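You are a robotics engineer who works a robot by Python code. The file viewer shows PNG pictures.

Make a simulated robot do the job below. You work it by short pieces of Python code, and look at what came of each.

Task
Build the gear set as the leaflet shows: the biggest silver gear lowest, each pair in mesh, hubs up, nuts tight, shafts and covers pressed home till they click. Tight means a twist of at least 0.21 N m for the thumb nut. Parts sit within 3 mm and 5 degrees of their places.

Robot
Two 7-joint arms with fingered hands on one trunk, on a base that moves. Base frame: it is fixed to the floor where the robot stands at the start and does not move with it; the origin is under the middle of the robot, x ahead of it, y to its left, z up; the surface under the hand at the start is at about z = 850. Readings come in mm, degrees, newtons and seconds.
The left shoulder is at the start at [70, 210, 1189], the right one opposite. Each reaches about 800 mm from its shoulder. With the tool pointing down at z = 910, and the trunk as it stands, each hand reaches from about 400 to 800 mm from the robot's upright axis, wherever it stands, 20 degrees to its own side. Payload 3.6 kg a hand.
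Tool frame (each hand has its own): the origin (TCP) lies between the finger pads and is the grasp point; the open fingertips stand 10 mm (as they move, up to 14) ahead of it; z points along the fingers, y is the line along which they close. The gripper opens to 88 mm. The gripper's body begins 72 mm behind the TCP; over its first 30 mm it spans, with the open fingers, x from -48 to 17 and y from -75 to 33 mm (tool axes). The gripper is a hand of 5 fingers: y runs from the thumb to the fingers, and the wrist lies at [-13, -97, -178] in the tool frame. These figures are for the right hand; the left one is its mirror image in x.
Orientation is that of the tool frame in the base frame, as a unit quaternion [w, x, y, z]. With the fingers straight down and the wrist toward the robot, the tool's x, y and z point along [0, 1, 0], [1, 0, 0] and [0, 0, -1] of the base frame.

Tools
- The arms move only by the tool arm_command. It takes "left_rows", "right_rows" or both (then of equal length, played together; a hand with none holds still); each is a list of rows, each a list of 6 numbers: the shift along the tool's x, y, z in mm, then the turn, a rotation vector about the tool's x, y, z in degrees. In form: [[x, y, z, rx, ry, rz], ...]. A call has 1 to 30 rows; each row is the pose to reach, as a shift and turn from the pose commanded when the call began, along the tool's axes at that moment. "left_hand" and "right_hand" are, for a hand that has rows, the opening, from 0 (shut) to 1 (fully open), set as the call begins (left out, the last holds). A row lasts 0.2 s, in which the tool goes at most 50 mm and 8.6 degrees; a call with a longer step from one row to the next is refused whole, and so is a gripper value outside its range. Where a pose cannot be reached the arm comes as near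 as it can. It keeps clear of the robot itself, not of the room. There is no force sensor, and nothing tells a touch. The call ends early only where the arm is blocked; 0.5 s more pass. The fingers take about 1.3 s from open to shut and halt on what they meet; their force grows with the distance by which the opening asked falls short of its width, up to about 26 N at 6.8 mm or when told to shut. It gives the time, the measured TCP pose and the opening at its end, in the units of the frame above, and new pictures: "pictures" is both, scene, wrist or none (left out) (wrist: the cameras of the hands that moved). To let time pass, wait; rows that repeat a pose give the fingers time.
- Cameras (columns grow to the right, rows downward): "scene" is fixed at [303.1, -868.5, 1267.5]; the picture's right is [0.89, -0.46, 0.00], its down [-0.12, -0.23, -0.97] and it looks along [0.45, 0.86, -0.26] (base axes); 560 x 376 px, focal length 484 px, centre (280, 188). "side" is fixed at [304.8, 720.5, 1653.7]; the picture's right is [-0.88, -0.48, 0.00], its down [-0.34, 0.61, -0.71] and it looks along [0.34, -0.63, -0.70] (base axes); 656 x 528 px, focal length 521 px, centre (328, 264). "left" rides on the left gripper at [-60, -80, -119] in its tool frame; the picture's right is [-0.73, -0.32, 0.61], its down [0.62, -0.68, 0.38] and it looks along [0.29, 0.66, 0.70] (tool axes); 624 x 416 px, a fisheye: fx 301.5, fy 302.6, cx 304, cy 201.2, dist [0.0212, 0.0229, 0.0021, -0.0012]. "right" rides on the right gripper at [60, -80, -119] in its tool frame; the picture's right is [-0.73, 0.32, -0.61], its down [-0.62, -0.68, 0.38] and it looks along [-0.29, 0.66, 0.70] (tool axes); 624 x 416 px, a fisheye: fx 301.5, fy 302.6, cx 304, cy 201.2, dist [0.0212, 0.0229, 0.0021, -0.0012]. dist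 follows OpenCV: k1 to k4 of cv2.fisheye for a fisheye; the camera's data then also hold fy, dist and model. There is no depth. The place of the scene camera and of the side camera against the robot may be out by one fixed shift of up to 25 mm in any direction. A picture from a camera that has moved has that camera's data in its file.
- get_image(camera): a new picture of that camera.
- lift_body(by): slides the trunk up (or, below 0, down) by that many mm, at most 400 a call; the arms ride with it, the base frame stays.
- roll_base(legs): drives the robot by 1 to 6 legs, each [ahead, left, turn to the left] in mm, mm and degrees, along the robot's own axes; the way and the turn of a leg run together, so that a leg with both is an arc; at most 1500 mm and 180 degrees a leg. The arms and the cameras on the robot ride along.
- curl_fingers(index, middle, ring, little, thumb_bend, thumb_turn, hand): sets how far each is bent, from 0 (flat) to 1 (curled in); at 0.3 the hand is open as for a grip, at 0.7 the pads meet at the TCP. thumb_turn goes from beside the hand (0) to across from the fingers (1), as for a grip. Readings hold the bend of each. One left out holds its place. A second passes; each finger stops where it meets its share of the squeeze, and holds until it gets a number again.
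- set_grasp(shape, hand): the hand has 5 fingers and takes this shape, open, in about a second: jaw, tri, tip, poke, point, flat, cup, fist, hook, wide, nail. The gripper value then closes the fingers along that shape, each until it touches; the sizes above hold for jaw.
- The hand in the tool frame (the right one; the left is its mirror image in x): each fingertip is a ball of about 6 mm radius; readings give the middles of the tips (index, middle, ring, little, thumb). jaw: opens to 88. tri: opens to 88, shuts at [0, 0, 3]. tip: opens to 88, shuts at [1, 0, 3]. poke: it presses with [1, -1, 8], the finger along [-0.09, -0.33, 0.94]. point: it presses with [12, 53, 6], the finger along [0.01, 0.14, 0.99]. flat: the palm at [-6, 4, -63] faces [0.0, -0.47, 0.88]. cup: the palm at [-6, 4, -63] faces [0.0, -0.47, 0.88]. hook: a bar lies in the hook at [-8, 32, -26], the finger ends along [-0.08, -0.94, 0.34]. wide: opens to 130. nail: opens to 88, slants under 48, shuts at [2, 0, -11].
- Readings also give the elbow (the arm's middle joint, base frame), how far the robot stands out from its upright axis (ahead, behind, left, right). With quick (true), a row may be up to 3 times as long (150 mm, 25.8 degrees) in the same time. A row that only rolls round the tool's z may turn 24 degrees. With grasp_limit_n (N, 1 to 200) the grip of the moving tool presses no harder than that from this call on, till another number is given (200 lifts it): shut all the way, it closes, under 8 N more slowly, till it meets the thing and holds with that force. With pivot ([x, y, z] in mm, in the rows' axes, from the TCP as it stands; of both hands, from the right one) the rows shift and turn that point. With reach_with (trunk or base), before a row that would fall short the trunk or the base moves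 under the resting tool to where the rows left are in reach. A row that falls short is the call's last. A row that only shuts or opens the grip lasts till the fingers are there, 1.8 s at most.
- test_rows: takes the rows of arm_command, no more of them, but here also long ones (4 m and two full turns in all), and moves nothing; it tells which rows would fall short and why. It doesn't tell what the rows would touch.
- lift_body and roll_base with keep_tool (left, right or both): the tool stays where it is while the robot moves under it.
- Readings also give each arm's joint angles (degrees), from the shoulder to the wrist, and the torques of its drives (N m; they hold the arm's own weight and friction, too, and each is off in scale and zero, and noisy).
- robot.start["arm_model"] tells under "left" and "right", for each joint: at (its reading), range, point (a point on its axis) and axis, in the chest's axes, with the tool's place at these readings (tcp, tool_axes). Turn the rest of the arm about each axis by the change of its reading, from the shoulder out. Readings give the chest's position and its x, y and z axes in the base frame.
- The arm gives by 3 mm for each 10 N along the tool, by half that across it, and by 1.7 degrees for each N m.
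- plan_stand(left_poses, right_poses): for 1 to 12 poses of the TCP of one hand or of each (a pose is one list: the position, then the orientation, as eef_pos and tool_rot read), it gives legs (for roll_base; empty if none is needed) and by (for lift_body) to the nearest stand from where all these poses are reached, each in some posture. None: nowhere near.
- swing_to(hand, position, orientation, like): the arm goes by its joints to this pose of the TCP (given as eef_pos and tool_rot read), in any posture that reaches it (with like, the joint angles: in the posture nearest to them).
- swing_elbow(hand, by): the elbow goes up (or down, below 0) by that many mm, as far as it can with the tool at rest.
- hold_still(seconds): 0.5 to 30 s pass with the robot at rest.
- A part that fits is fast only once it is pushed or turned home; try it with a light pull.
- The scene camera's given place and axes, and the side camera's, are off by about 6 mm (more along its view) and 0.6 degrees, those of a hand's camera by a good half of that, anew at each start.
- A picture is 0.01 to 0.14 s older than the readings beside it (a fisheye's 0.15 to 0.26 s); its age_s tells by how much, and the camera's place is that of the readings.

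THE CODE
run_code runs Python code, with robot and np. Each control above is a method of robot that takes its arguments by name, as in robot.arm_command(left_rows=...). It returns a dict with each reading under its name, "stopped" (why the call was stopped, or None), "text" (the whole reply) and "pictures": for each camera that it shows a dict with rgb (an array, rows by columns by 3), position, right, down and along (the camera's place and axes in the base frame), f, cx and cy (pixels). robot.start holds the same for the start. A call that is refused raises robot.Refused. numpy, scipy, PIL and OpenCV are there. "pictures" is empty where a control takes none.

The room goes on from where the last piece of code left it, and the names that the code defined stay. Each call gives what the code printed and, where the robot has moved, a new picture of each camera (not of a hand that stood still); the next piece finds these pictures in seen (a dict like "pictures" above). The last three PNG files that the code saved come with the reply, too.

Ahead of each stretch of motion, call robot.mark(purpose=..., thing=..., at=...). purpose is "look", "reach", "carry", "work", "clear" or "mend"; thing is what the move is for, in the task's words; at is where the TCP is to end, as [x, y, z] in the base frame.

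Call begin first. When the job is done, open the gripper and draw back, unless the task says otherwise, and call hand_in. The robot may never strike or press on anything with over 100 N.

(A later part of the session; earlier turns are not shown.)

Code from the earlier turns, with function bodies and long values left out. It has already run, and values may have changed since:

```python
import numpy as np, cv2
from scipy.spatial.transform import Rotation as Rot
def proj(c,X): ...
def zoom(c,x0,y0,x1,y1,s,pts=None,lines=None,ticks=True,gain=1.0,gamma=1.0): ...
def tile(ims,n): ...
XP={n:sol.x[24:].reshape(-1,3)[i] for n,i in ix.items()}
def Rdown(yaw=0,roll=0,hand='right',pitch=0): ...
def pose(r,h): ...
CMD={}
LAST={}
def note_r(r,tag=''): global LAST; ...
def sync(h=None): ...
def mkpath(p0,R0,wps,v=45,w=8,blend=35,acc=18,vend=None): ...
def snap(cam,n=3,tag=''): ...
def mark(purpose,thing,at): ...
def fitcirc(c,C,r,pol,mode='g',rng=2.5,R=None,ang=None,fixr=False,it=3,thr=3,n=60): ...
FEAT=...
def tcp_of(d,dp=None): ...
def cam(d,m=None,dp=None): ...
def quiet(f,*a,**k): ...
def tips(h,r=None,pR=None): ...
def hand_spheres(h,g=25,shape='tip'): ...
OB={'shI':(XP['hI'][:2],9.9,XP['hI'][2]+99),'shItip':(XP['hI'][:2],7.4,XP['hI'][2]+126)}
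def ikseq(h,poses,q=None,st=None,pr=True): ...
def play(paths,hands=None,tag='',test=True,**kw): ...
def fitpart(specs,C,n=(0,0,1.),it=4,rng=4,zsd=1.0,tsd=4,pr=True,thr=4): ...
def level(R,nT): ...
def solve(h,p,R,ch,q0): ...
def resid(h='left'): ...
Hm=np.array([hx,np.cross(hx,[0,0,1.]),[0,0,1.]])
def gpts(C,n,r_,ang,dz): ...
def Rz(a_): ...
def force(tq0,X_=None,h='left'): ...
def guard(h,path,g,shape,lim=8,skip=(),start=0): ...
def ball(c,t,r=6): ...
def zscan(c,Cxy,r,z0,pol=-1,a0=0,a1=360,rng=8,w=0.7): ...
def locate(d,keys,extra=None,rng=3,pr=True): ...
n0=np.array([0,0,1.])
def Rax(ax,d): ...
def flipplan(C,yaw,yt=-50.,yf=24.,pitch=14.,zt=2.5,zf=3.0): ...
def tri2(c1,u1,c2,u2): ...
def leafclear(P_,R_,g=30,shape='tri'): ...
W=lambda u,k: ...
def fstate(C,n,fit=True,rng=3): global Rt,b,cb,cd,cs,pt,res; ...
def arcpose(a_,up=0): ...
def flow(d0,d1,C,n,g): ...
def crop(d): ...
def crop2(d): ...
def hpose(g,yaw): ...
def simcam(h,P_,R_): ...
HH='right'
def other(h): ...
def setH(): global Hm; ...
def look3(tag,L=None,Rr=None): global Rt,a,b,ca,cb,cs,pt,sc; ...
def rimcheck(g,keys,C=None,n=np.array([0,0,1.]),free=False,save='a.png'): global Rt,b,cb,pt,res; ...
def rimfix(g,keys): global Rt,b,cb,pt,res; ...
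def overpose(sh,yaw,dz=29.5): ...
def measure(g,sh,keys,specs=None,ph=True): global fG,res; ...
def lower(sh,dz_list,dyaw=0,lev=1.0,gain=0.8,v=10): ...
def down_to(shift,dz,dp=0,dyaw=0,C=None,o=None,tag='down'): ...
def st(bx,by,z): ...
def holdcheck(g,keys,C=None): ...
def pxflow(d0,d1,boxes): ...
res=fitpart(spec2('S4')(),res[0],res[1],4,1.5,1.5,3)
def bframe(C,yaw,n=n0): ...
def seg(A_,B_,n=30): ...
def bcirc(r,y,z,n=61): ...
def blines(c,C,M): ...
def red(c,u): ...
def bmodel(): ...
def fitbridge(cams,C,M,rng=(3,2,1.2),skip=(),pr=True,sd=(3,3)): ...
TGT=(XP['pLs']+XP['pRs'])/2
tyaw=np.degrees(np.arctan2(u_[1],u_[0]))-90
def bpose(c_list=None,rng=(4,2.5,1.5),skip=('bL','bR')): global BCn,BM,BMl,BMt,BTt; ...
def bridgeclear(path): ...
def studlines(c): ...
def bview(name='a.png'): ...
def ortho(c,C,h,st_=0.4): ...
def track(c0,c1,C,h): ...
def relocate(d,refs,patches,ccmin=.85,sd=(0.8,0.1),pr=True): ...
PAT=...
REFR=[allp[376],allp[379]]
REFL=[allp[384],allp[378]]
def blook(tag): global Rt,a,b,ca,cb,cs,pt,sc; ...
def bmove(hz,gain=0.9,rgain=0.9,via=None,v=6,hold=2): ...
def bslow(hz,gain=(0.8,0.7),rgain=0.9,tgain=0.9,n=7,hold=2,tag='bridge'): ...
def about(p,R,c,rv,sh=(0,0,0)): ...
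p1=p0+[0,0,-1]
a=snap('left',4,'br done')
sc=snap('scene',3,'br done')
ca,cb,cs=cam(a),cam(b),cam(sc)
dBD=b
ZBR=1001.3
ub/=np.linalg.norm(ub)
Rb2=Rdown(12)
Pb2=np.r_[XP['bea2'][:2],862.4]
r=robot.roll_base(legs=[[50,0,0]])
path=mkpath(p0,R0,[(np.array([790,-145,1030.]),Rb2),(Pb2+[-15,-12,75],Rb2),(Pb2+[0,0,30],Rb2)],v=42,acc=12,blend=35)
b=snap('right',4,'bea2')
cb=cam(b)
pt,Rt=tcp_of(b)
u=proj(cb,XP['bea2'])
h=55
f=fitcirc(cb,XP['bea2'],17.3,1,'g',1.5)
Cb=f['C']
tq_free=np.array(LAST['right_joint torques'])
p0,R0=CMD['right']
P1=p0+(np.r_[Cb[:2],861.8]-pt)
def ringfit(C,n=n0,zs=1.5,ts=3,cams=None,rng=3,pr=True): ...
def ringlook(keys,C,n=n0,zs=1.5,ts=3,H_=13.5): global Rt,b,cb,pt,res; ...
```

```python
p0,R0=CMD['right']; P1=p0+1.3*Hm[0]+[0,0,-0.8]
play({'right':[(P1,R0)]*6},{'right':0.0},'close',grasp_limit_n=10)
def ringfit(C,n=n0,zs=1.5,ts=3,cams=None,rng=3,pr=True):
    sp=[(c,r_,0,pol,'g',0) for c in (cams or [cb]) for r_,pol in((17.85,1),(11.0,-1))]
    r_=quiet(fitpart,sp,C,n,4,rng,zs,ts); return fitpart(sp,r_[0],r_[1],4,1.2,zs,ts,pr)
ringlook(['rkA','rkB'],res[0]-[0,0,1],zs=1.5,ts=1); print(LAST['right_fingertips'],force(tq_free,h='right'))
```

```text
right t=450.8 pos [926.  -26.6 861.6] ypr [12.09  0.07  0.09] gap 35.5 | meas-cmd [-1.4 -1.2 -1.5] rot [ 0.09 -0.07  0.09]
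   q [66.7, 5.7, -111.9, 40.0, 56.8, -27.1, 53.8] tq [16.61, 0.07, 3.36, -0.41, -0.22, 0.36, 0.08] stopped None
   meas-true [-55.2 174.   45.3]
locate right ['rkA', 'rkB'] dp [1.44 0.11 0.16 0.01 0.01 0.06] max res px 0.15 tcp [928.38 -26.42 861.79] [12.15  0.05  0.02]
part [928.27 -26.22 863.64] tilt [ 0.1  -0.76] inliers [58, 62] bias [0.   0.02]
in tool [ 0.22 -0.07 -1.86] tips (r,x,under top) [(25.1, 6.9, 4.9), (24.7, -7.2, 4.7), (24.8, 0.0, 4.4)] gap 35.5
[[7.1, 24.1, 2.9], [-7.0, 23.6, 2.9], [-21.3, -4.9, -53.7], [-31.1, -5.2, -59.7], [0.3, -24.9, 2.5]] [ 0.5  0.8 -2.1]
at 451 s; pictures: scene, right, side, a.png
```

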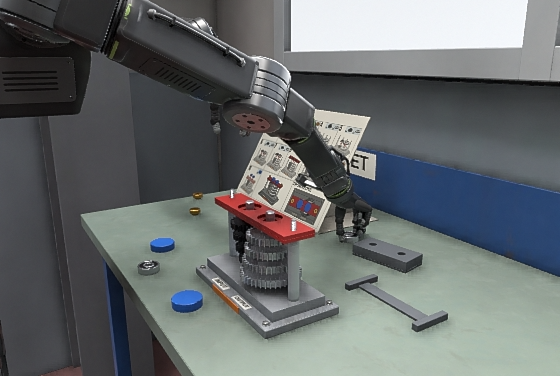

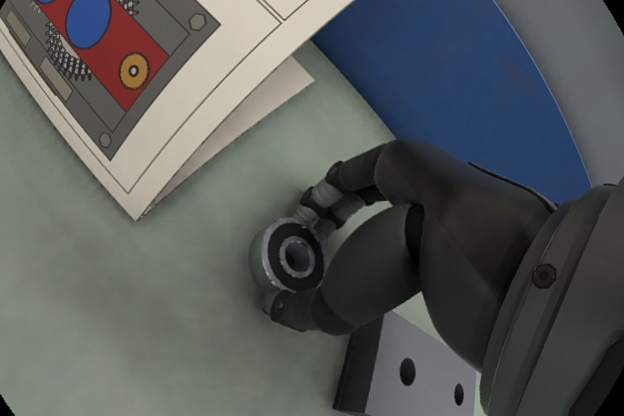

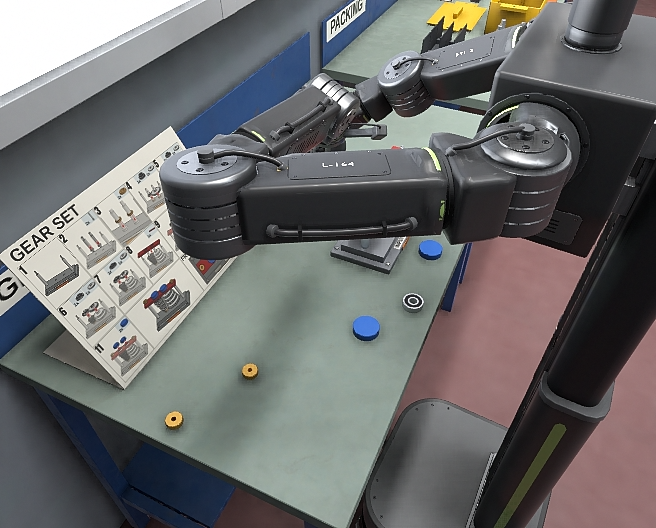

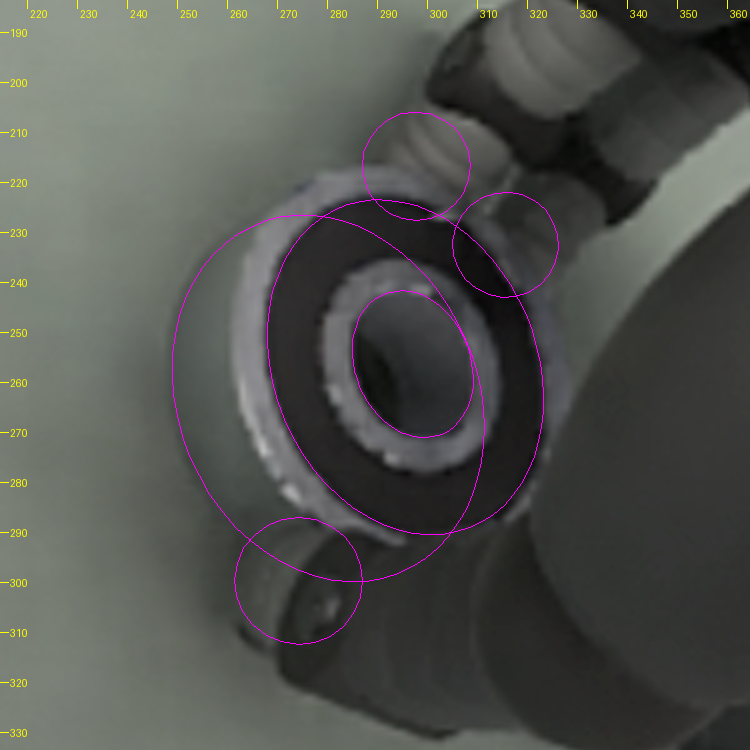

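```python
GT=Rt.T@(res[0]-pt); GN=Rt.T@n0; dBE=b
def yawrange(h,P_,s,mg=5):
    y0=-20 if h=='left' else 20; q0,e,m=solve(h,P_,Rdown(y0),s,[75,45,-90,100,55,-55,40]); 
    if e>1 or m<mg:
        y0=-50 if h=='left' else 50; q0,e,m=solve(h,P_,Rdown(y0),s,[75,45,-90,100,55,-55,40])
        if e>1 or m<mg: return None
    out=[]
    for sg in(-1,1):
        q=q0; y=y0
        while abs(y-y0)<220:
            q2,e,m=solve(h,P_,Rdown(y+sg*8),s,q)
            if e>1 or m<mg: break
            q=q2; y+=sg*8
        out.append(y)
    return out
for bx,by,z in[(113,28,1326),(150,28,1326),(130,-40,1326),(130,-40,1380),(150,-100,1326),(150,-158,1326)]:
    s=st(bx,by,z)
    print((bx,by,z),'L@L',yawrange('left',np.r_[XP['pLs'][:2],1015],s),'L@R',yawrange('left',np.r_[XP['pRs'][:2],1015],s),'R@R',yawrange('right',np.r_[XP['pRs'][:2],1015],s),'R@L',yawrange('right',np.r_[XP['pLs'][:2],1015],s))
    print('      ',{k:(lambda q,e,m:(int(q[3]),round(e),round(m)))(*solve(h,np.r_[XP[k][:2],862],Rdown(yw),s,[65,35,-90,90,55,-45,30])) for k,h,yw in(('bea1','left',-40),('nut1','left',0),('nut2','left',10),('cov2','left',-20),('cov1','right',20))})
```

```text
(113, 28, 1326) L@L [-116, -12] L@R None R@R [-28, 92] R@L [4, 116]
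       {'bea1': (108, 0, 27), 'nut1': (78, 0, 46), 'nut2': (41, 0, 26), 'cov2': (108, 0, 27), 'cov1': (113, 0, 30)}
(150, 28, 1326) L@L [-124, -20] L@R None R@R [-20, 100] R@L [12, 124]
       {'bea1': (113, 0, 23), 'nut1': (87, 0, 43), 'nut2': (57, 0, 43), 'cov2': (114, 0, 24), 'cov1': (119, 0, 25)}
(130, -40, 1326) L@L [-116, -12] L@R [-92, -20] R@R [-12, 100] R@L [12, 116]
       {'bea1': (115, 0, 28), 'nut1': (76, 0, 54), 'nut2': (24, 0, 10), 'cov2': (112, 0, 32), 'cov1': (115, 0, 23)}
(130, -40, 1380) L@L [-124, -12] L@R [-76, -20] R@R [-20, 108] R@L [12, 124]
       {'bea1': (104, 0, 39), 'nut1': (63, 0, 49), 'nut2': (11, 20, -4), 'cov2': (101, 0, 41), 'cov1': (104, 0, 30)}
(150, -100, 1326) L@L [-124, -12] L@R [-116, -20] R@R [-4, 116] R@L [20, 124]
       {'bea1': (120, 0, 24), 'nut1': (73, 0, 58), 'nut2': (11, 11, -4), 'cov2': (113, 0, 30), 'cov1': (113, 0, 14)}
(150, -158, 1326) L@L [-116, -4] L@R [-124, -20] R@R [4, 116] R@L [20, 124]
       {'bea1': (119, 0, 25), 'nut1': (62, 0, 47), 'nut2': (11, 38, -4), 'cov2': (110, 0, 34), 'cov1': (108, 0, 9)}
at 451 s; pictures: none, as the robot has not moved
```

```python
s=st(160,-50,1326)
print('L@L',yawrange('left',np.r_[XP['pLs'][:2],1015],s),'L@R',yawrange('left',np.r_[XP['pRs'][:2],1015],s),'R@R',yawrange('right',np.r_[XP['pRs'][:2],1015],s))
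print({k:(lambda q,e,m:(int(q[3]),round(e),round(m)))(*solve(h,np.r_[XP[k][:2],862],Rdown(yw),s,[65,35,-90,90,55,-45,30])) for k,h,yw in(('bea1','left',-40),('nut1','left',0),('nut2','left',10),('cov2','left',-20),('cov1','right',20))})
mark('carry','far bearing onto the OUTPUT shaft',(XP['tO']+[0,0,-4]).tolist())
XP['bea2_0']=XP.pop('bea2'); PAT.pop('bea2')
p0,R0=CMD['right']
path=mkpath(p0,R0,[(p0+[0,0,22],R0),(p0+[-14,-8,62],R0)],v=16,acc=4,blend=10)
play({'right':path+[path[-1]]},None,'lift')
p_,R_=pose(LAST,'right')
ringlook(['rkA','rkB'],p_+R_@GT,R_@GN,zs=1.5,ts=3)
for h,g_ in(('right',25),('left',36)):
    p0,R0=CMD[h]; guard(h,[(p0+np.array([-114,-77,0])*s_,R0) for s_ in np.linspace(0,1.05,8)],g_,'tri',lim=15)
```

```text
L@L [-124, -20] L@R [-108, -20] R@R [-12, 108]
{'bea1': (120, 0, 24), 'nut1': (82, 0, 54), 'nut2': (41, 0, 26), 'cov2': (116, 0, 27), 'cov1': (118, 0, 19)}
right t=453.9 pos [914.6 -34.5 924.9] ypr [12.09  0.07  0.09] gap 35.5 | meas-cmd [ 1.2 -1.1 -0.2] rot [ 0.09 -0.07  0.09]
   q [76.3, 16.0, -112.8, 63.4, 50.2, -36.3, 65.3] tq [15.74, 0.02, 5.09, -0.79, -0.16, 0.37, -0.03] stopped None
   meas-true [-50.6 165.4  46.5]
locate right ['rkA', 'rkB'] dp [ 0.   -1.23  0.69 -0.06 -0.   -0.01] max res px 0.16 tcp [914.84 -35.22 924.85] [ 1.206e+01  7.000e-02 -1.000e-02]
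part [914.82 -35.   926.63] tilt [-0.16  0.08] inliers [61, 61] bias [ 0.07 -0.03]
in tool [ 0.21  0.03 -1.79] tips (r,x,under top) [(25.0, 6.9, 4.7), (24.7, -7.2, 4.7), (24.9, 0.1, 4.3)] gap 35.5
clear [('br7', np.float64(40.2), 7, [60.0, -80.0, -119.0]), ('br8', np.float64(41.2), 7, [60.0, -80.0, -119.0]), ('br6', np.float64(44.9), 7, [60.0, -80.0, -119.0]), ('br4', np.float64(46.8), 7, [-13.0, -63.0, -134.0])]
clear [('studL', np.float64(88.4), 4, [7.0, 36.0, 3.0]), ('br8', np.float64(103.9), 3, [-7.0, 36.0, 3.0]), ('br7', np.float64(104.3), 4, [-7.0, 36.0, 3.0]), ('br6', np.float64(107.9), 5, [7.0, 36.0, 3.0])]
at 454 s; pictures: scene, right, side, a.png
```

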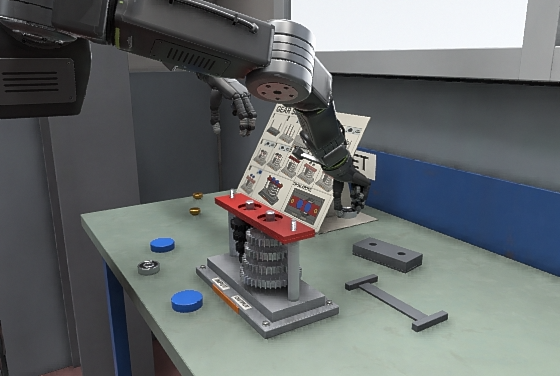

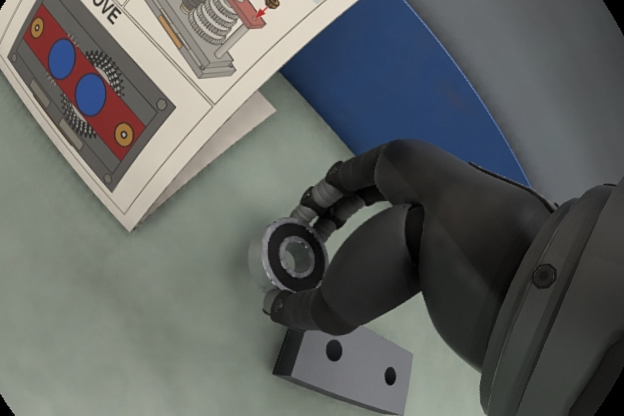

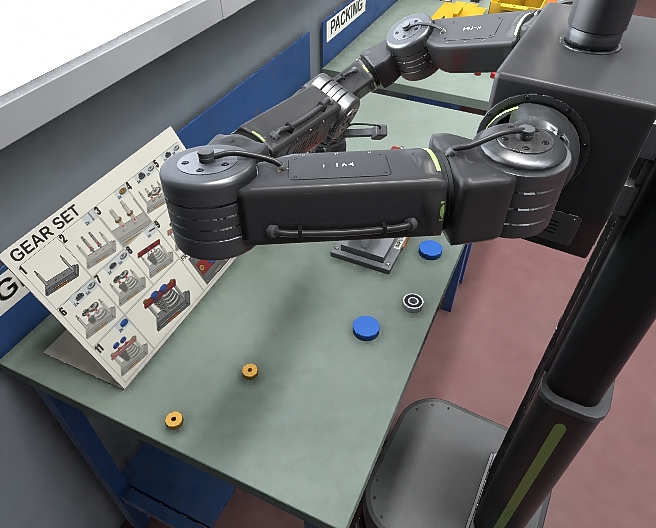

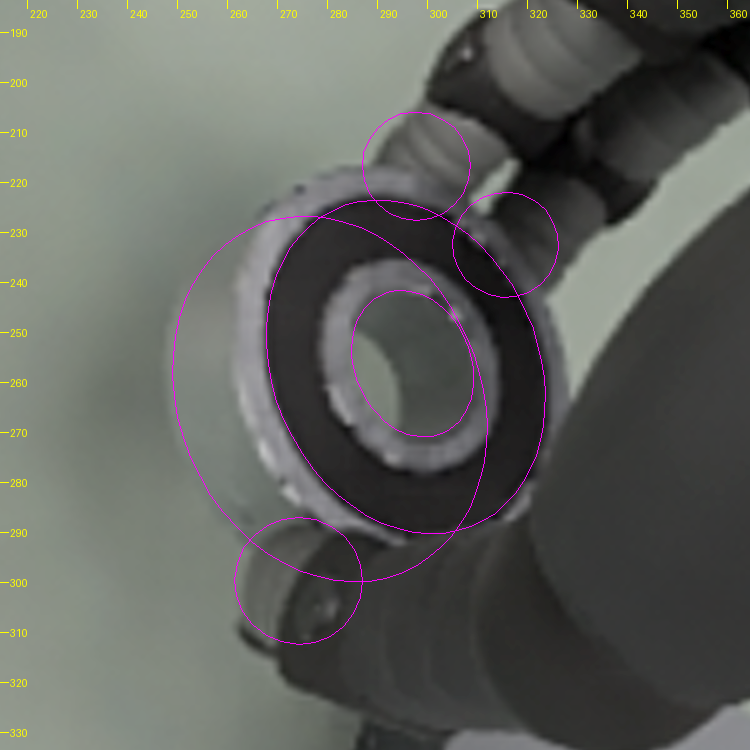

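```python
GT=Rt.T@(res[0]-pt); GN=Rt.T@n0; print(GT)
r=robot.roll_base(legs=[[-114,-77,0]]); note_r(r,'roll'); print(r['stopped'],r['robot x, y, heading']); sync()
p0,R0=CMD['right']
P1,R1=overpose('O',20,13+6)
pr_=mkpath(p0,R0,[(np.array([770,-150,1010.]),R1),(P1+[45,8,14],R1),(P1+[0,0,5],R1),(P1,R1)],v=30,acc=7,blend=22)
pl0,Rl0=CMD['left']; Rb1=Rdown(-40); Pb1=np.r_[XP['bea1'][:2],861.0]
pl_=mkpath(pl0,Rl0,[(Pb1+[10,0,130],Rb1),(Pb1+[0,0,32],Rb1)],v=30,acc=7,blend=30)
n=max(len(pr_),len(pl_))+2; print(len(pr_),len(pl_))
pr_+= [pr_[-1]]*(n-len(pr_)); pl_+=[pl_[-1]]*(n-len(pl_))
guard('right',pr_,25,'tri',lim=8); guard('left',pl_,36,'tri',lim=12)
print([np.round(p[0]).tolist() for p in pr_])
_=ikseq('right',[pr_[-1]]); _=ikseq('left',[pl_[len(pl_)//2],pl_[-1]])
```

```text
[ 0.21410564  0.02650562 -1.78547223]
None [155.5, -53.6, -0.2]
12 12
clear [('shOtip', np.float64(16.5), 9, [0.0, -25.0, 3.0]), ('br2', np.float64(17.9), 11, [0.0, -25.0, 3.0]), ('br3', np.float64(17.9), 11, [0.0, -25.0, 3.0]), ('br4', np.float64(18.5), 11, [7.0, 25.0, 3.0])]
clear [('table', np.float64(30.8), 11, [-0.0, -36.0, 3.0]), ('foot', np.float64(53.9), 11, [7.0, 44.0, -8.0]), ('br8', np.float64(64.8), 4, [7.0, 44.0, -8.0]), ('plate', np.float64(69.0), 11, [7.0, 44.0, -8.0])]
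[[797.0, -114.0, 929.0], [793.0, -119.0, 941.0], [787.0, -127.0, 958.0], [780.0, -137.0, 981.0], [769.0, -148.0, 1004.0], [749.0, -159.0, 1018.0], [725.0, -169.0, 1028.0], [700.0, -180.0, 1037.0], [676.0, -187.0, 1040.0], [657.0, -191.0, 1037.0], [644.0, -193.0, 1034.0], [643.0, -193.0, 1029.0], [643.0, -193.0, 1029.0], [643.0, -193.0, 1029.0]]
    [ 643. -193. 1029.] [  88.   52. -113.  120.   39.  -51.   70.] err 0.0 margin 24.0 elbow [ 440. -485. 1313.] wrist [ 556. -238. 1206.]
    [492.  28. 961.] [  59.   51. -105.  135.   15.  -58.   64.] err 0.0 margin 9.0 elbow [ 409.  382. 1214.] wrist [ 426.  100. 1138.]
    [485.  28. 893.] [  50.   48. -106.  125.    4.  -52.   67.] err 0.0 margin 19.0 elbow [ 399.  370. 1181.] wrist [ 419.  100. 1071.]
at 456 s; pictures: scene, right, left, side
```

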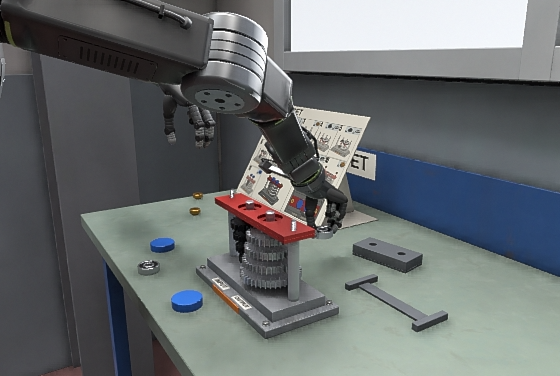

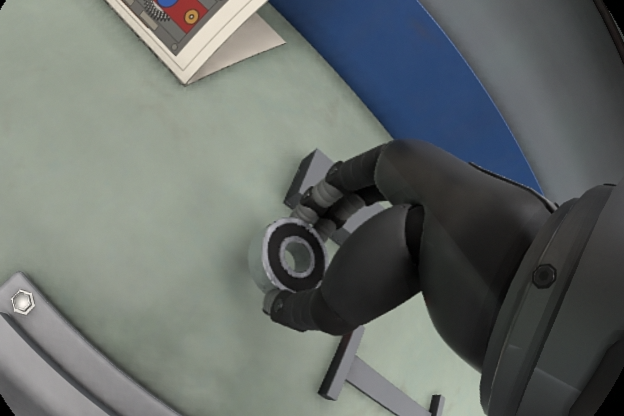

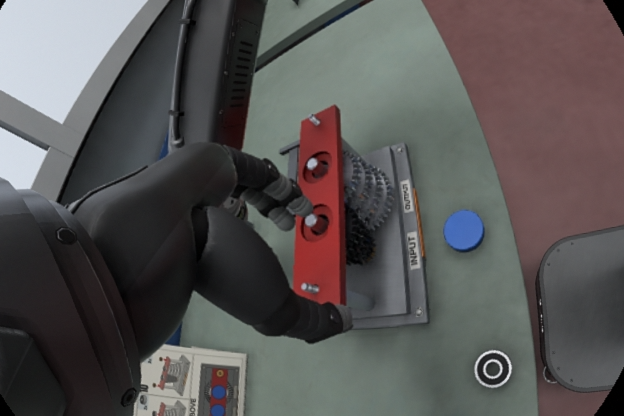

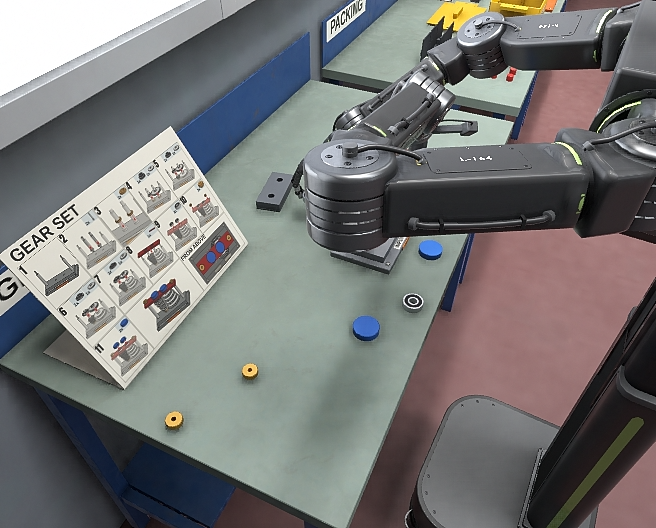

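```python
def hsph(h,g,shape='tri'):
    hs=hand_spheres(h,g,shape); return (hs if isinstance(hs,tuple) else (np.array(hs)[:,:3],np.array(hs)[:,3]))
def handgap(pr,pl,gr=25,gl=36):
    Cr,rr=hsph('right',gr); Cl,rl=hsph('left',gl); m=1e9
    for (P_,R_),(Q_,S_) in zip(pr,pl if len(pl)>1 else pl*len(pr)):
        A_=P_+Cr@R_.T; B_=Q_+Cl@S_.T
        m=min(m,(np.linalg.norm(A_[:,None]-B_[None],axis=2)-rr[:,None]-rl[None]).min())
    return round(float(m),1)
P1,R1=overpose('O',26,13+6)
pr_=mkpath(p0,R0,[(np.array([765,-165,1010.]),R1),(P1+[45,2,14],R1),(P1+[0,0,5],R1),(P1,R1)],v=30,acc=7,blend=22)
pr_+=[pr_[-1]]*2
hg=handgap(pr_,[CMD['left']]); print('hand gap',hg); assert hg>25
guard('right',pr_,25,'tri',lim=8)
play({'right':pr_},None,'carry bea2')
FEAT['bea1']=(17.5,1,'g')
look3('bea2 over',L=['rkA','rkB','cov1','tI','pLt'] if 0 else ['rkA','rkB','cov1','tI'],Rr=['cov1','bea1','tI'])
relocate(b,REFR+[dBD],PAT,ccmin=.8); cb=cam(b); pt,Rt=tcp_of(b)
def ringmeasure(sh,cams=None,H_=13):
    global res
    res=ringfit(pt+Rt@GT,Rt@GN,zs=0.5,ts=2,cams=cams)
    top=res[0]-XP['t'+sh]; print('top',top.round(2),'bottom',(top-H_*res[1]).round(2),'tilt',np.degrees(res[1][:2]).round(2),'in tool',(Rt.T@(res[0]-pt)).round(2),'resid',resid(HH).round(1))
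    ims=[]
    for c,h in((cb,70),(ca,32),(cs,28)):
        u=proj(c,res[0]-[0,0,8]); an=np.arange(0,361,6)
        ls=[proj(c,gpts(res[0],res[1],r_,an,dz)) for r_,dz in((7.6,0),(21,0),(21,-H_))]+[proj(c,gpts(XP['t'+sh],n0,6,an,0)),proj(c,gpts(np.r_[XP['t'+sh][:2],ZBR],n0,21.4,an,0))]
        ims.append(zoom(c,int(u[0])-h,int(u[1])-h,int(u[0])+h,int(u[1])+h,310/h,lines=ls,gamma=.8))
    tile(ims,3).save('a.png')
ringmeasure('O')
```

```text
hand gap 60.9
clear [('shOtip', np.float64(16.7), 11, [0.0, -25.0, 3.0]), ('br2', np.float64(17.9), 11, [0.0, -25.0, 3.0]), ('br3', np.float64(17.9), 11, [0.0, -25.0, 3.0]), ('br1', np.float64(18.4), 11, [0.0, -25.0, 3.0])]
right t=458.8 pos [ 641.1 -193.9 1029.6] ypr [25.73  0.22  0.13] gap 35.4 | meas-cmd [-1.6 -0.7  0.8] rot [ 0.12 -0.15 -0.27]
   q [90.0, 52.7, -114.6, 119.4, 41.7, -45.5, 63.3] tq [11.12, 0.0, 5.7, 0.82, -0.23, 0.35, -0.03] stopped None
   meas-true [-148.6   -9.8   45.8]
locate left ['cov1', 'bea1', 'tI'] dp [-0.25  0.38 -0.3   0.04  0.04 -0.  ] max res px 0.13 tcp [ 552.77  -46.78 1113.62] [-5.998e+01  4.500e-01 -4.000e-02]
locate right ['rkA', 'cov1', 'tI'] dp [ 0.76  0.12  1.41  0.02 -0.04 -0.01] max res px 0.11 tcp [ 642.35 -194.29 1030.75] [25.77  0.21  0.17]
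right dp [ 1.09  0.29  1.15  0.03 -0.09 -0.01] [('rkA', 0.82, 0.08), ('sFL', 0.83, 0.02), ('rkA', 0.96, 0.05), ('rkA', 0.95, 0.05)] tcp [ 642.68 -194.12 1030.49]
part [ 642.56 -193.96 1032.11] tilt [-1.2   1.03] inliers [59, 63] bias [ 0.04 -0.16]
top [-0.11 -0.97 20.55] bottom [ 0.16 -1.2   7.56] tilt [-1.2   1.03] in tool [ 0.2  -0.03 -1.62] resid [-1.6 -0.7  0.8]
at 459 s; pictures: scene, right, side, a.png
```

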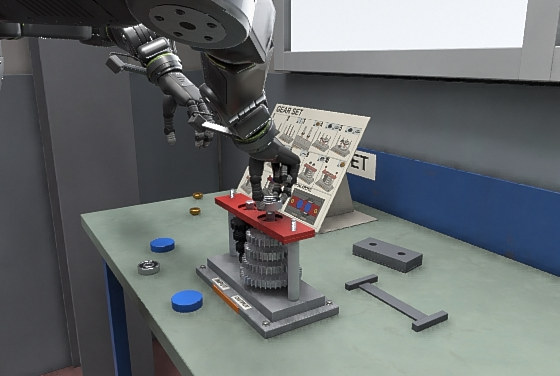

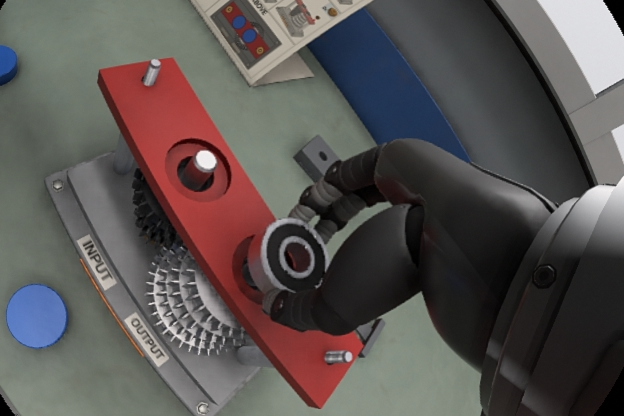

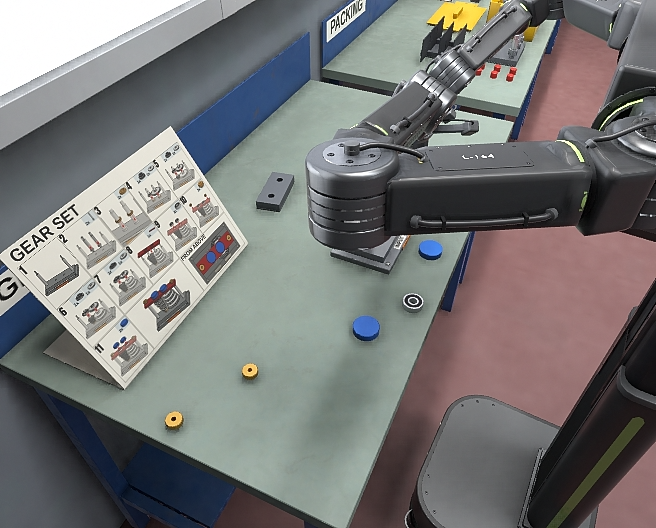

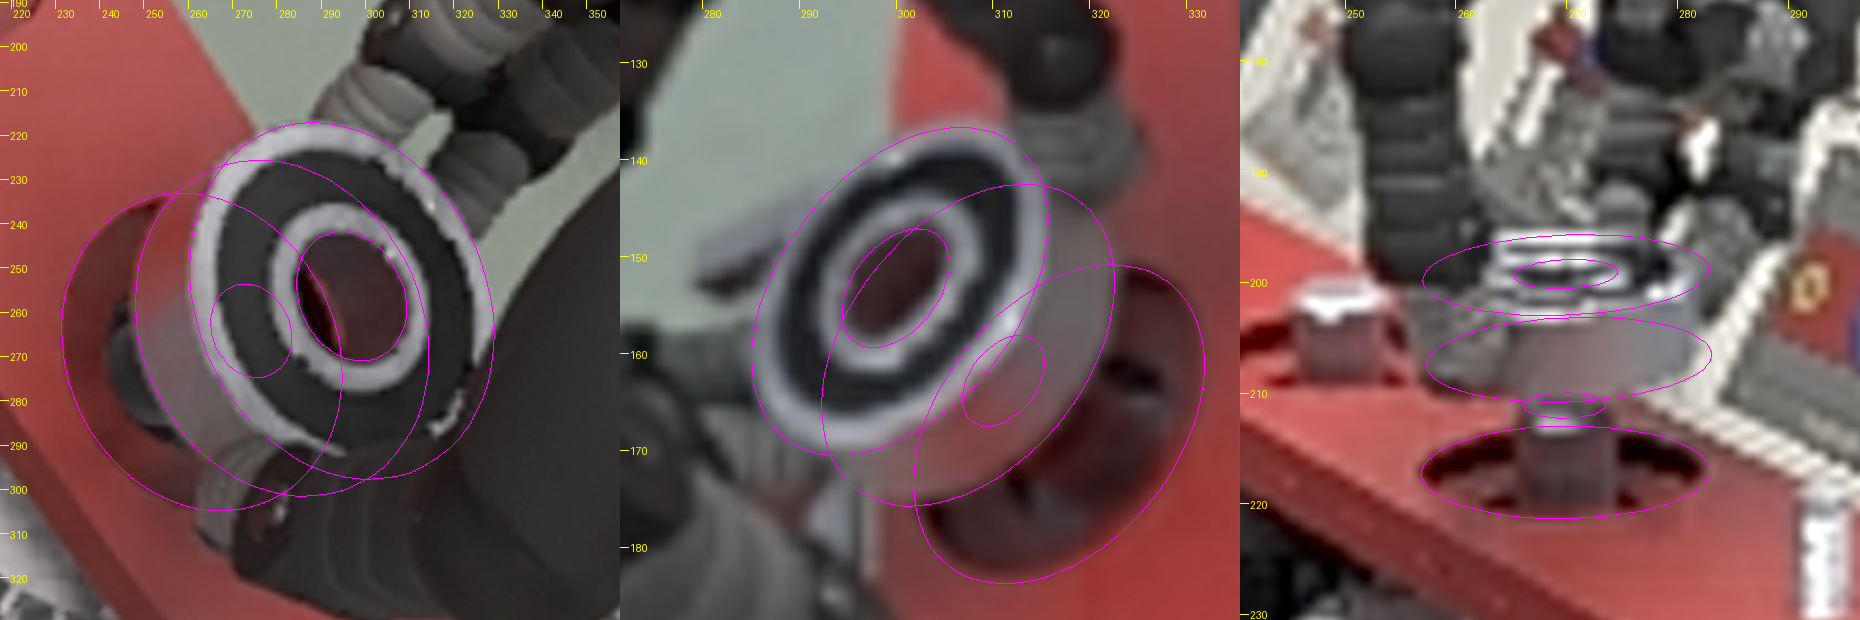

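```python
ringmeasure('O',[cb,ca])
def ringdown(sh,dzs,gain=0.8,lev=0.0,hold=2,tag='lower'):
    p0,R0=CMD[HH]; top=res[0]-XP['t'+sh]; mid=top-8*res[1]
    rv=Rot.from_matrix(level(np.eye(3),res[1])).as_rotvec()*lev; path=[]; n=len(dzs)
    for i,dz in enumerate(dzs):
        s=min(1,(i+1)/2); path.append(about(p0,R0,p0,np.degrees(rv)*s,np.r_[-mid[:2]*gain*s,dz-top[2]]))
    return play({HH:path+[path[-1]]*hold},None,tag)
tq0=np.array(LAST['right_joint torques'])
ringdown('O',[19,17,15,13,11,9,8],lev=0.4)
look3('bea2 on',L=['rkA','rkB','cov1','tI'],Rr=['cov1','bea1','tI'])
ringmeasure('O',[cb,ca]); print(force(tq0,h='right'))
```

```text
part [ 641.36 -193.74 1033.58] tilt [-1.57  1.18] inliers [58, 63, 68, 67] bias [-0.42 -0.45 -0.51  0.08]
top [-1.32 -0.75 22.03] bottom [-0.96 -1.02  9.03] tilt [-1.57  1.18] in tool [ 0.92 -1.01 -3.09] resid [-1.6 -0.7  0.8]
right t=461.5 pos [ 643.4 -192.9 1016.2] ypr [25.83 -0.42  0.4 ] gap 35.7 | meas-cmd [-0.2 -0.4  1.5] rot [-0.08 -0.14 -0.17]
   q [88.0, 51.6, -114.6, 117.3, 40.7, -44.2, 63.6] tq [11.57, 0.03, 6.48, 0.58, -0.31, 0.45, 0.01] stopped None
   meas-true [-147.4   -8.9   46.4]
locate left ['cov1', 'bea1', 'tI'] dp [-0.15  0.48 -0.4   0.04  0.03  0.01] max res px 0.2 tcp [ 552.58  -46.81 1113.72] [-5.997e+01  5.200e-01 -2.000e-02]
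locate right ['rkA', 'cov1', 'tI'] dp [ 0.03 -0.11 -0.53 -0.    0.   -0.03] max res px 0.09 tcp [ 643.76 -193.1  1015.75] [25.83 -0.38  0.39]
part [ 642.99 -192.93 1018.19] tilt [-0.88  0.56] inliers [60, 60, 71, 63] bias [-0.18 -0.5  -0.45  0.11]
top [0.31 0.06 6.63] bottom [ 0.51 -0.06 -6.36] tilt [-0.88  0.56] in tool [ 0.51 -0.63 -2.43] resid [-0.2 -0.4  1.5]
[-0.6 -0.3 -1. ]
at 461 s; pictures: scene, right, side, a.png
```

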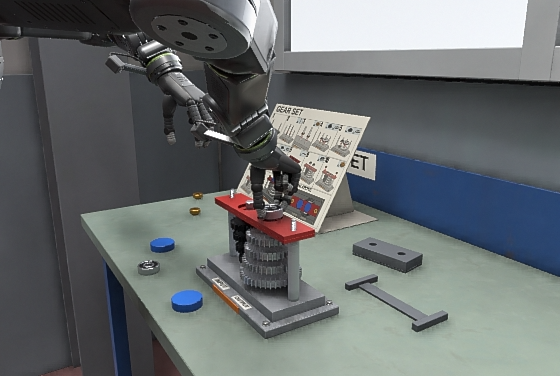

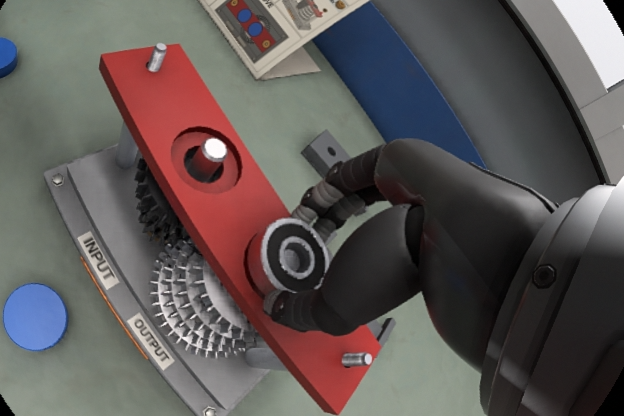

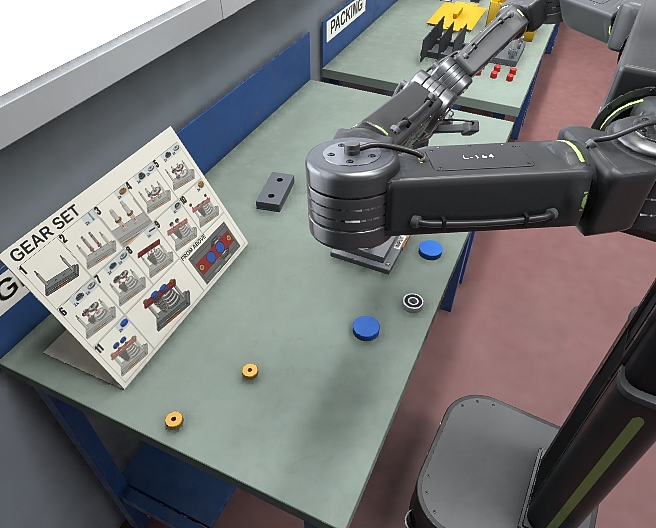

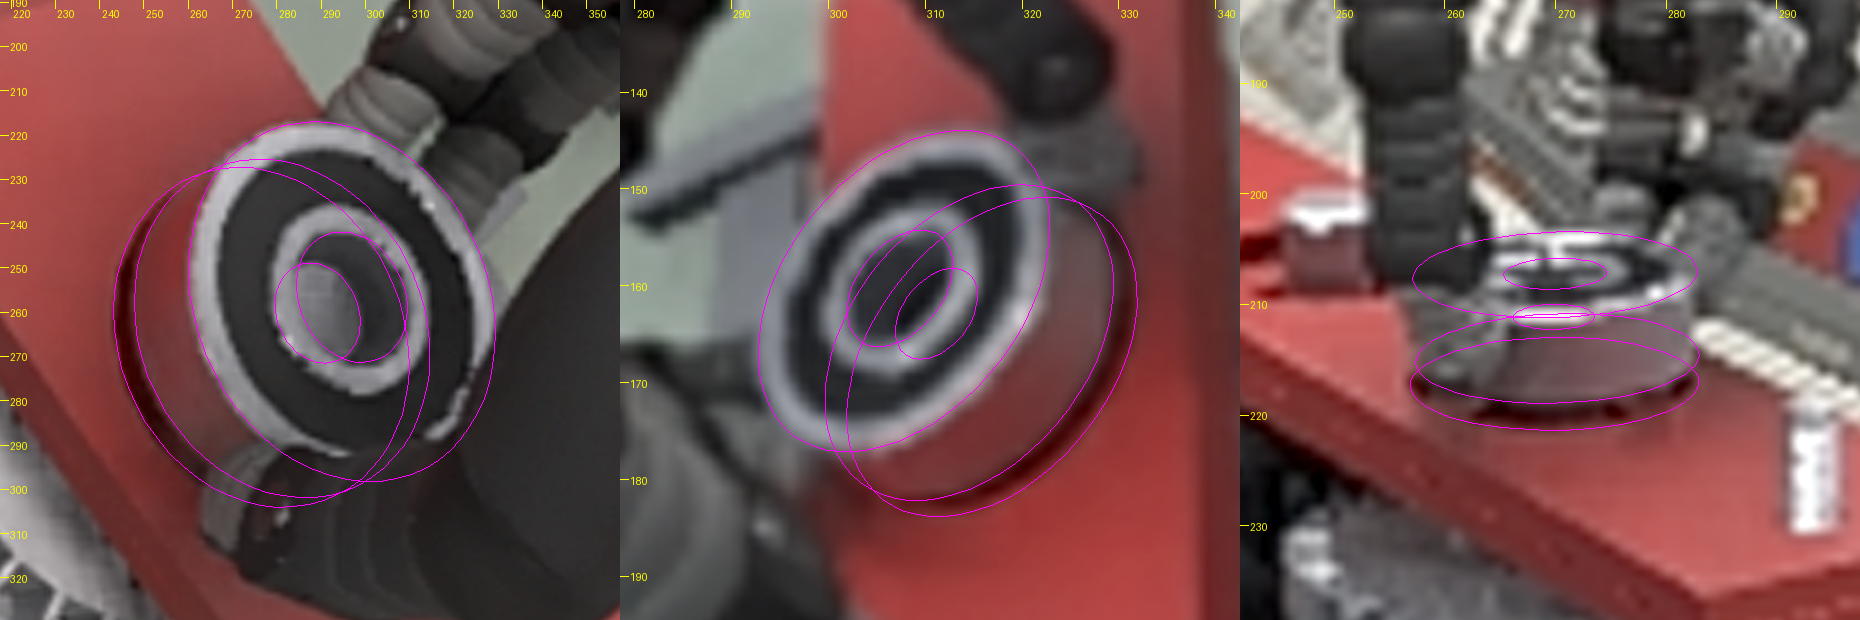

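```python
p0,R0=CMD['right']; tq0=np.array(LAST['right_joint torques'])
path=[(p0+[-0.7*min(1,s/2),-0.2*min(1,s/2),-s],R0) for s in(1,2.4,4,5.3,6.2,6.2,6.2)]
play({'right':path},None,'seat')
look3('bea2 in',L=['rkA','rkB','cov1','tI'],Rr=['cov1','bea1','tI'])
ringmeasure('O',[cb,ca]); print(force(tq0,h='right'))
```

```text
right t=462.9 pos [ 642.5 -192.5 1010. ] ypr [25.83 -0.27  0.44] gap 35.5 | meas-cmd [-0.4  0.2  1.5] rot [-0.05 -0.29 -0.17]
   q [87.0, 51.5, -114.4, 117.0, 39.5, -44.0, 64.1] tq [9.58, 0.51, 4.53, 1.96, 0.07, 0.45, 0.04] stopped None
   meas-true [-147.6   -8.7   46.4]
locate left ['cov1', 'bea1', 'tI'] dp [-0.22  0.53 -0.37  0.04  0.05 -0.  ] max res px 0.21 tcp [ 552.56  -46.95 1113.65] [-5.998e+01  5.100e-01 -1.000e-02]
locate right ['rkA', 'cov1', 'tI'] dp [ 0.42  0.49  0.3  -0.02 -0.03 -0.04] max res px 0.15 tcp [ 643.59 -192.75 1010.74] [25.8  -0.27  0.43]
part [ 642.84 -193.01 1013.07] tilt [-0.31  0.37] inliers [56, 62, 69, 68] bias [-0.12 -0.31 -0.46  0.14]
top [ 0.17 -0.02  1.51] bottom [  0.24  -0.11 -11.49] tilt [-0.31  0.37] in tool [ 0.11 -0.79 -2.32] resid [-0.4  0.2  1.5]
[3.1 0.1 2. ]
at 463 s; pictures: scene, right, side, a.png
```

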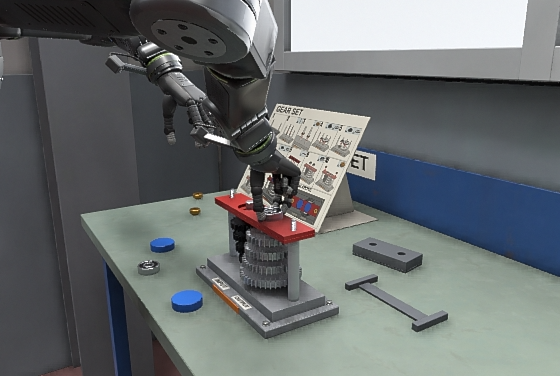

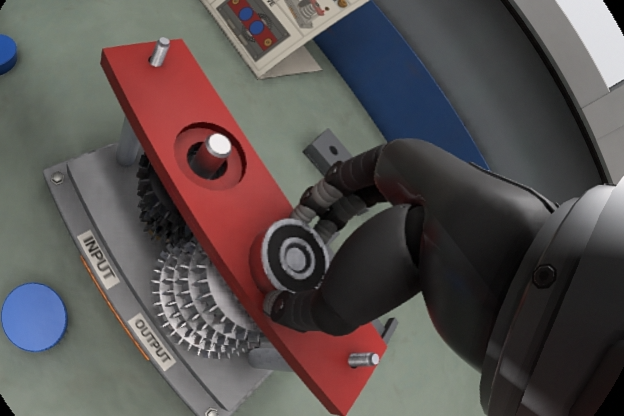

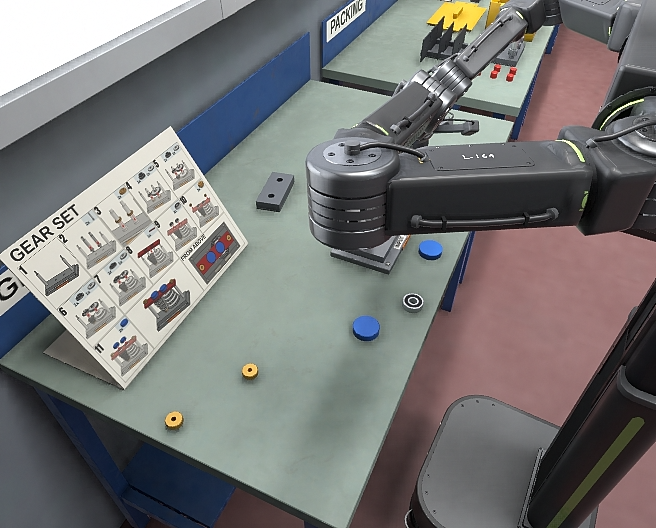

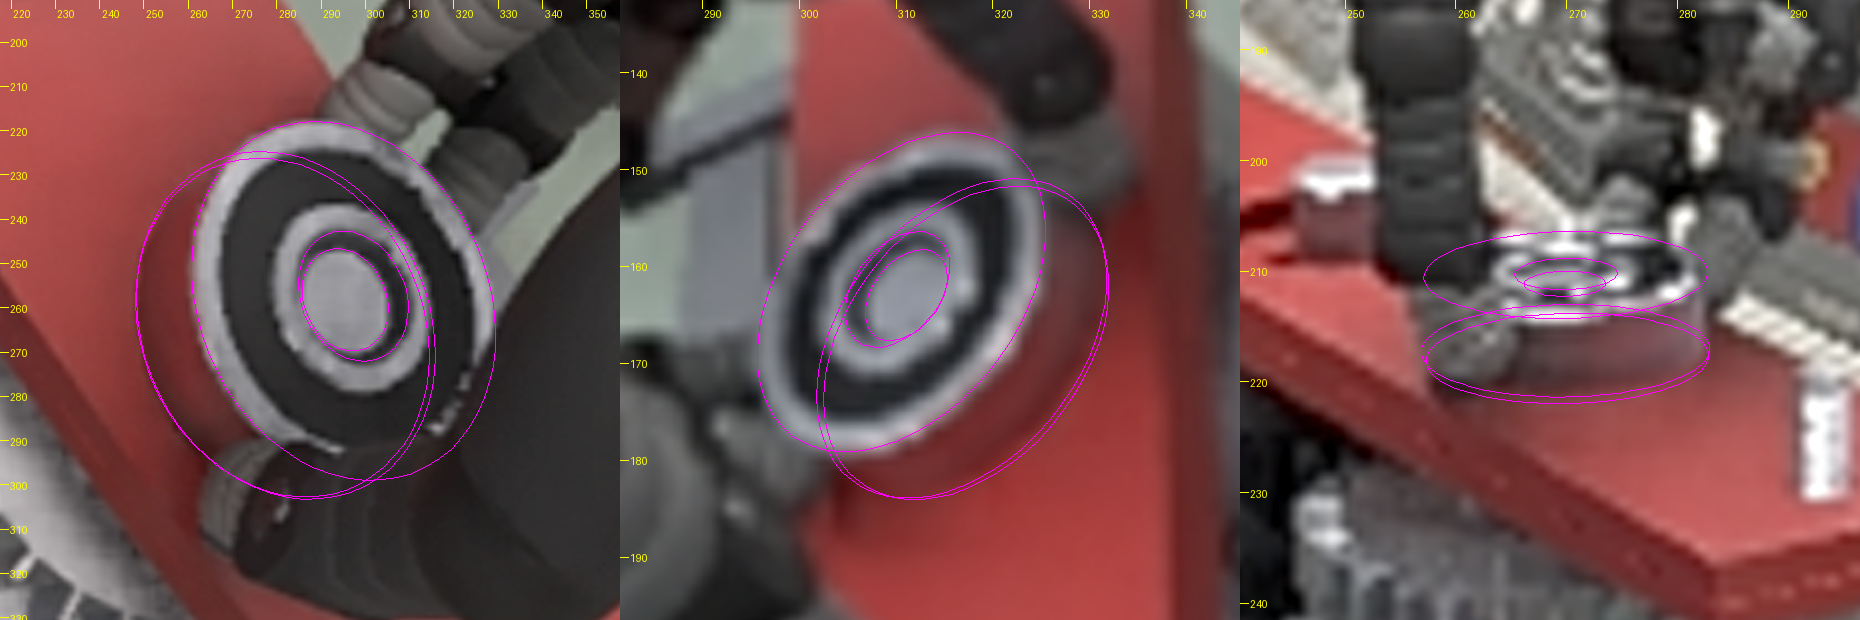

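```python
p0,R0=CMD['right']
play({'right':[(p0+[0,0,-0.6],R0)]*4},{'right':0.56},'release')
look3('bea2 rel',L=['rkA','rkB','cov1','tI'],Rr=['cov1','bea1','tI'])
def seatring(sh,dz0,cams,H_=13):
    global GT,GN
    GT=Rt.T@(XP['t'+sh]+[0,0,dz0]-pt); GN=Rt.T@n0; ringmeasure(sh,cams,H_)
for dz0 in(1.5,-1,-3.3):
    r_=ringfit(XP['tO']+[0,0,dz0],n0,3,2,[cb,ca]); print((r_[0]-XP['tO']).round(2))
seatring('O',r_[0][2]-XP['tO'][2],[cb,ca])
```

```text
right t=465.2 pos [ 642.9 -192.1 1009.8] ypr [25.83 -0.33  0.34] gap 48.4 | meas-cmd [-0.   0.6  1.9] rot [-0.15 -0.23 -0.17]
   q [86.9, 51.4, -114.5, 117.0, 39.5, -44.1, 64.2] tq [10.97, 0.16, 4.85, 0.47, -0.17, 0.27, -0.08] stopped None
   meas-true [-147.2   -8.3   46.8]
locate left ['cov1', 'bea1', 'tI'] dp [-0.19  0.38 -0.36  0.03  0.04  0.  ] max res px 0.19 tcp [ 552.44  -46.71 1113.76] [-5.998e+01  5.200e-01 -3.000e-02]
locate right ['rkA', 'cov1', 'tI'] dp [-0.27  0.02  0.07 -0.01  0.02 -0.08] max res px 0.12 tcp [ 642.82 -192.14 1009.77] [25.71 -0.39  0.37]
part [ 642.79 -193.22 1009.14] tilt [-1.    0.21] inliers [59, 56, 70, 69] bias [-0.32 -0.42 -0.45  0.08]
[ 0.12 -0.23 -2.42]
part [ 642.8  -193.22 1009.12] tilt [-1.    0.21] inliers [59, 57, 71, 69] bias [-0.32 -0.41 -0.46  0.09]
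[ 0.13 -0.23 -2.43]
part [ 642.8  -193.22 1009.12] tilt [-1.   0.2] inliers [60, 58, 71, 69] bias [-0.32 -0.41 -0.46  0.09]
[ 0.13 -0.23 -2.43]
part [ 642.8  -193.22 1009.12] tilt [-0.97  0.21] inliers [60, 56, 70, 69] bias [-0.32 -0.41 -0.46  0.09]
top [ 0.13 -0.23 -2.43] bottom [  0.35  -0.28 -15.43] tilt [-0.97  0.21] in tool [-0.98 -0.48  0.64] resid [-0.   0.6  1.9]
at 465 s; pictures: scene, right, side, a.png
```

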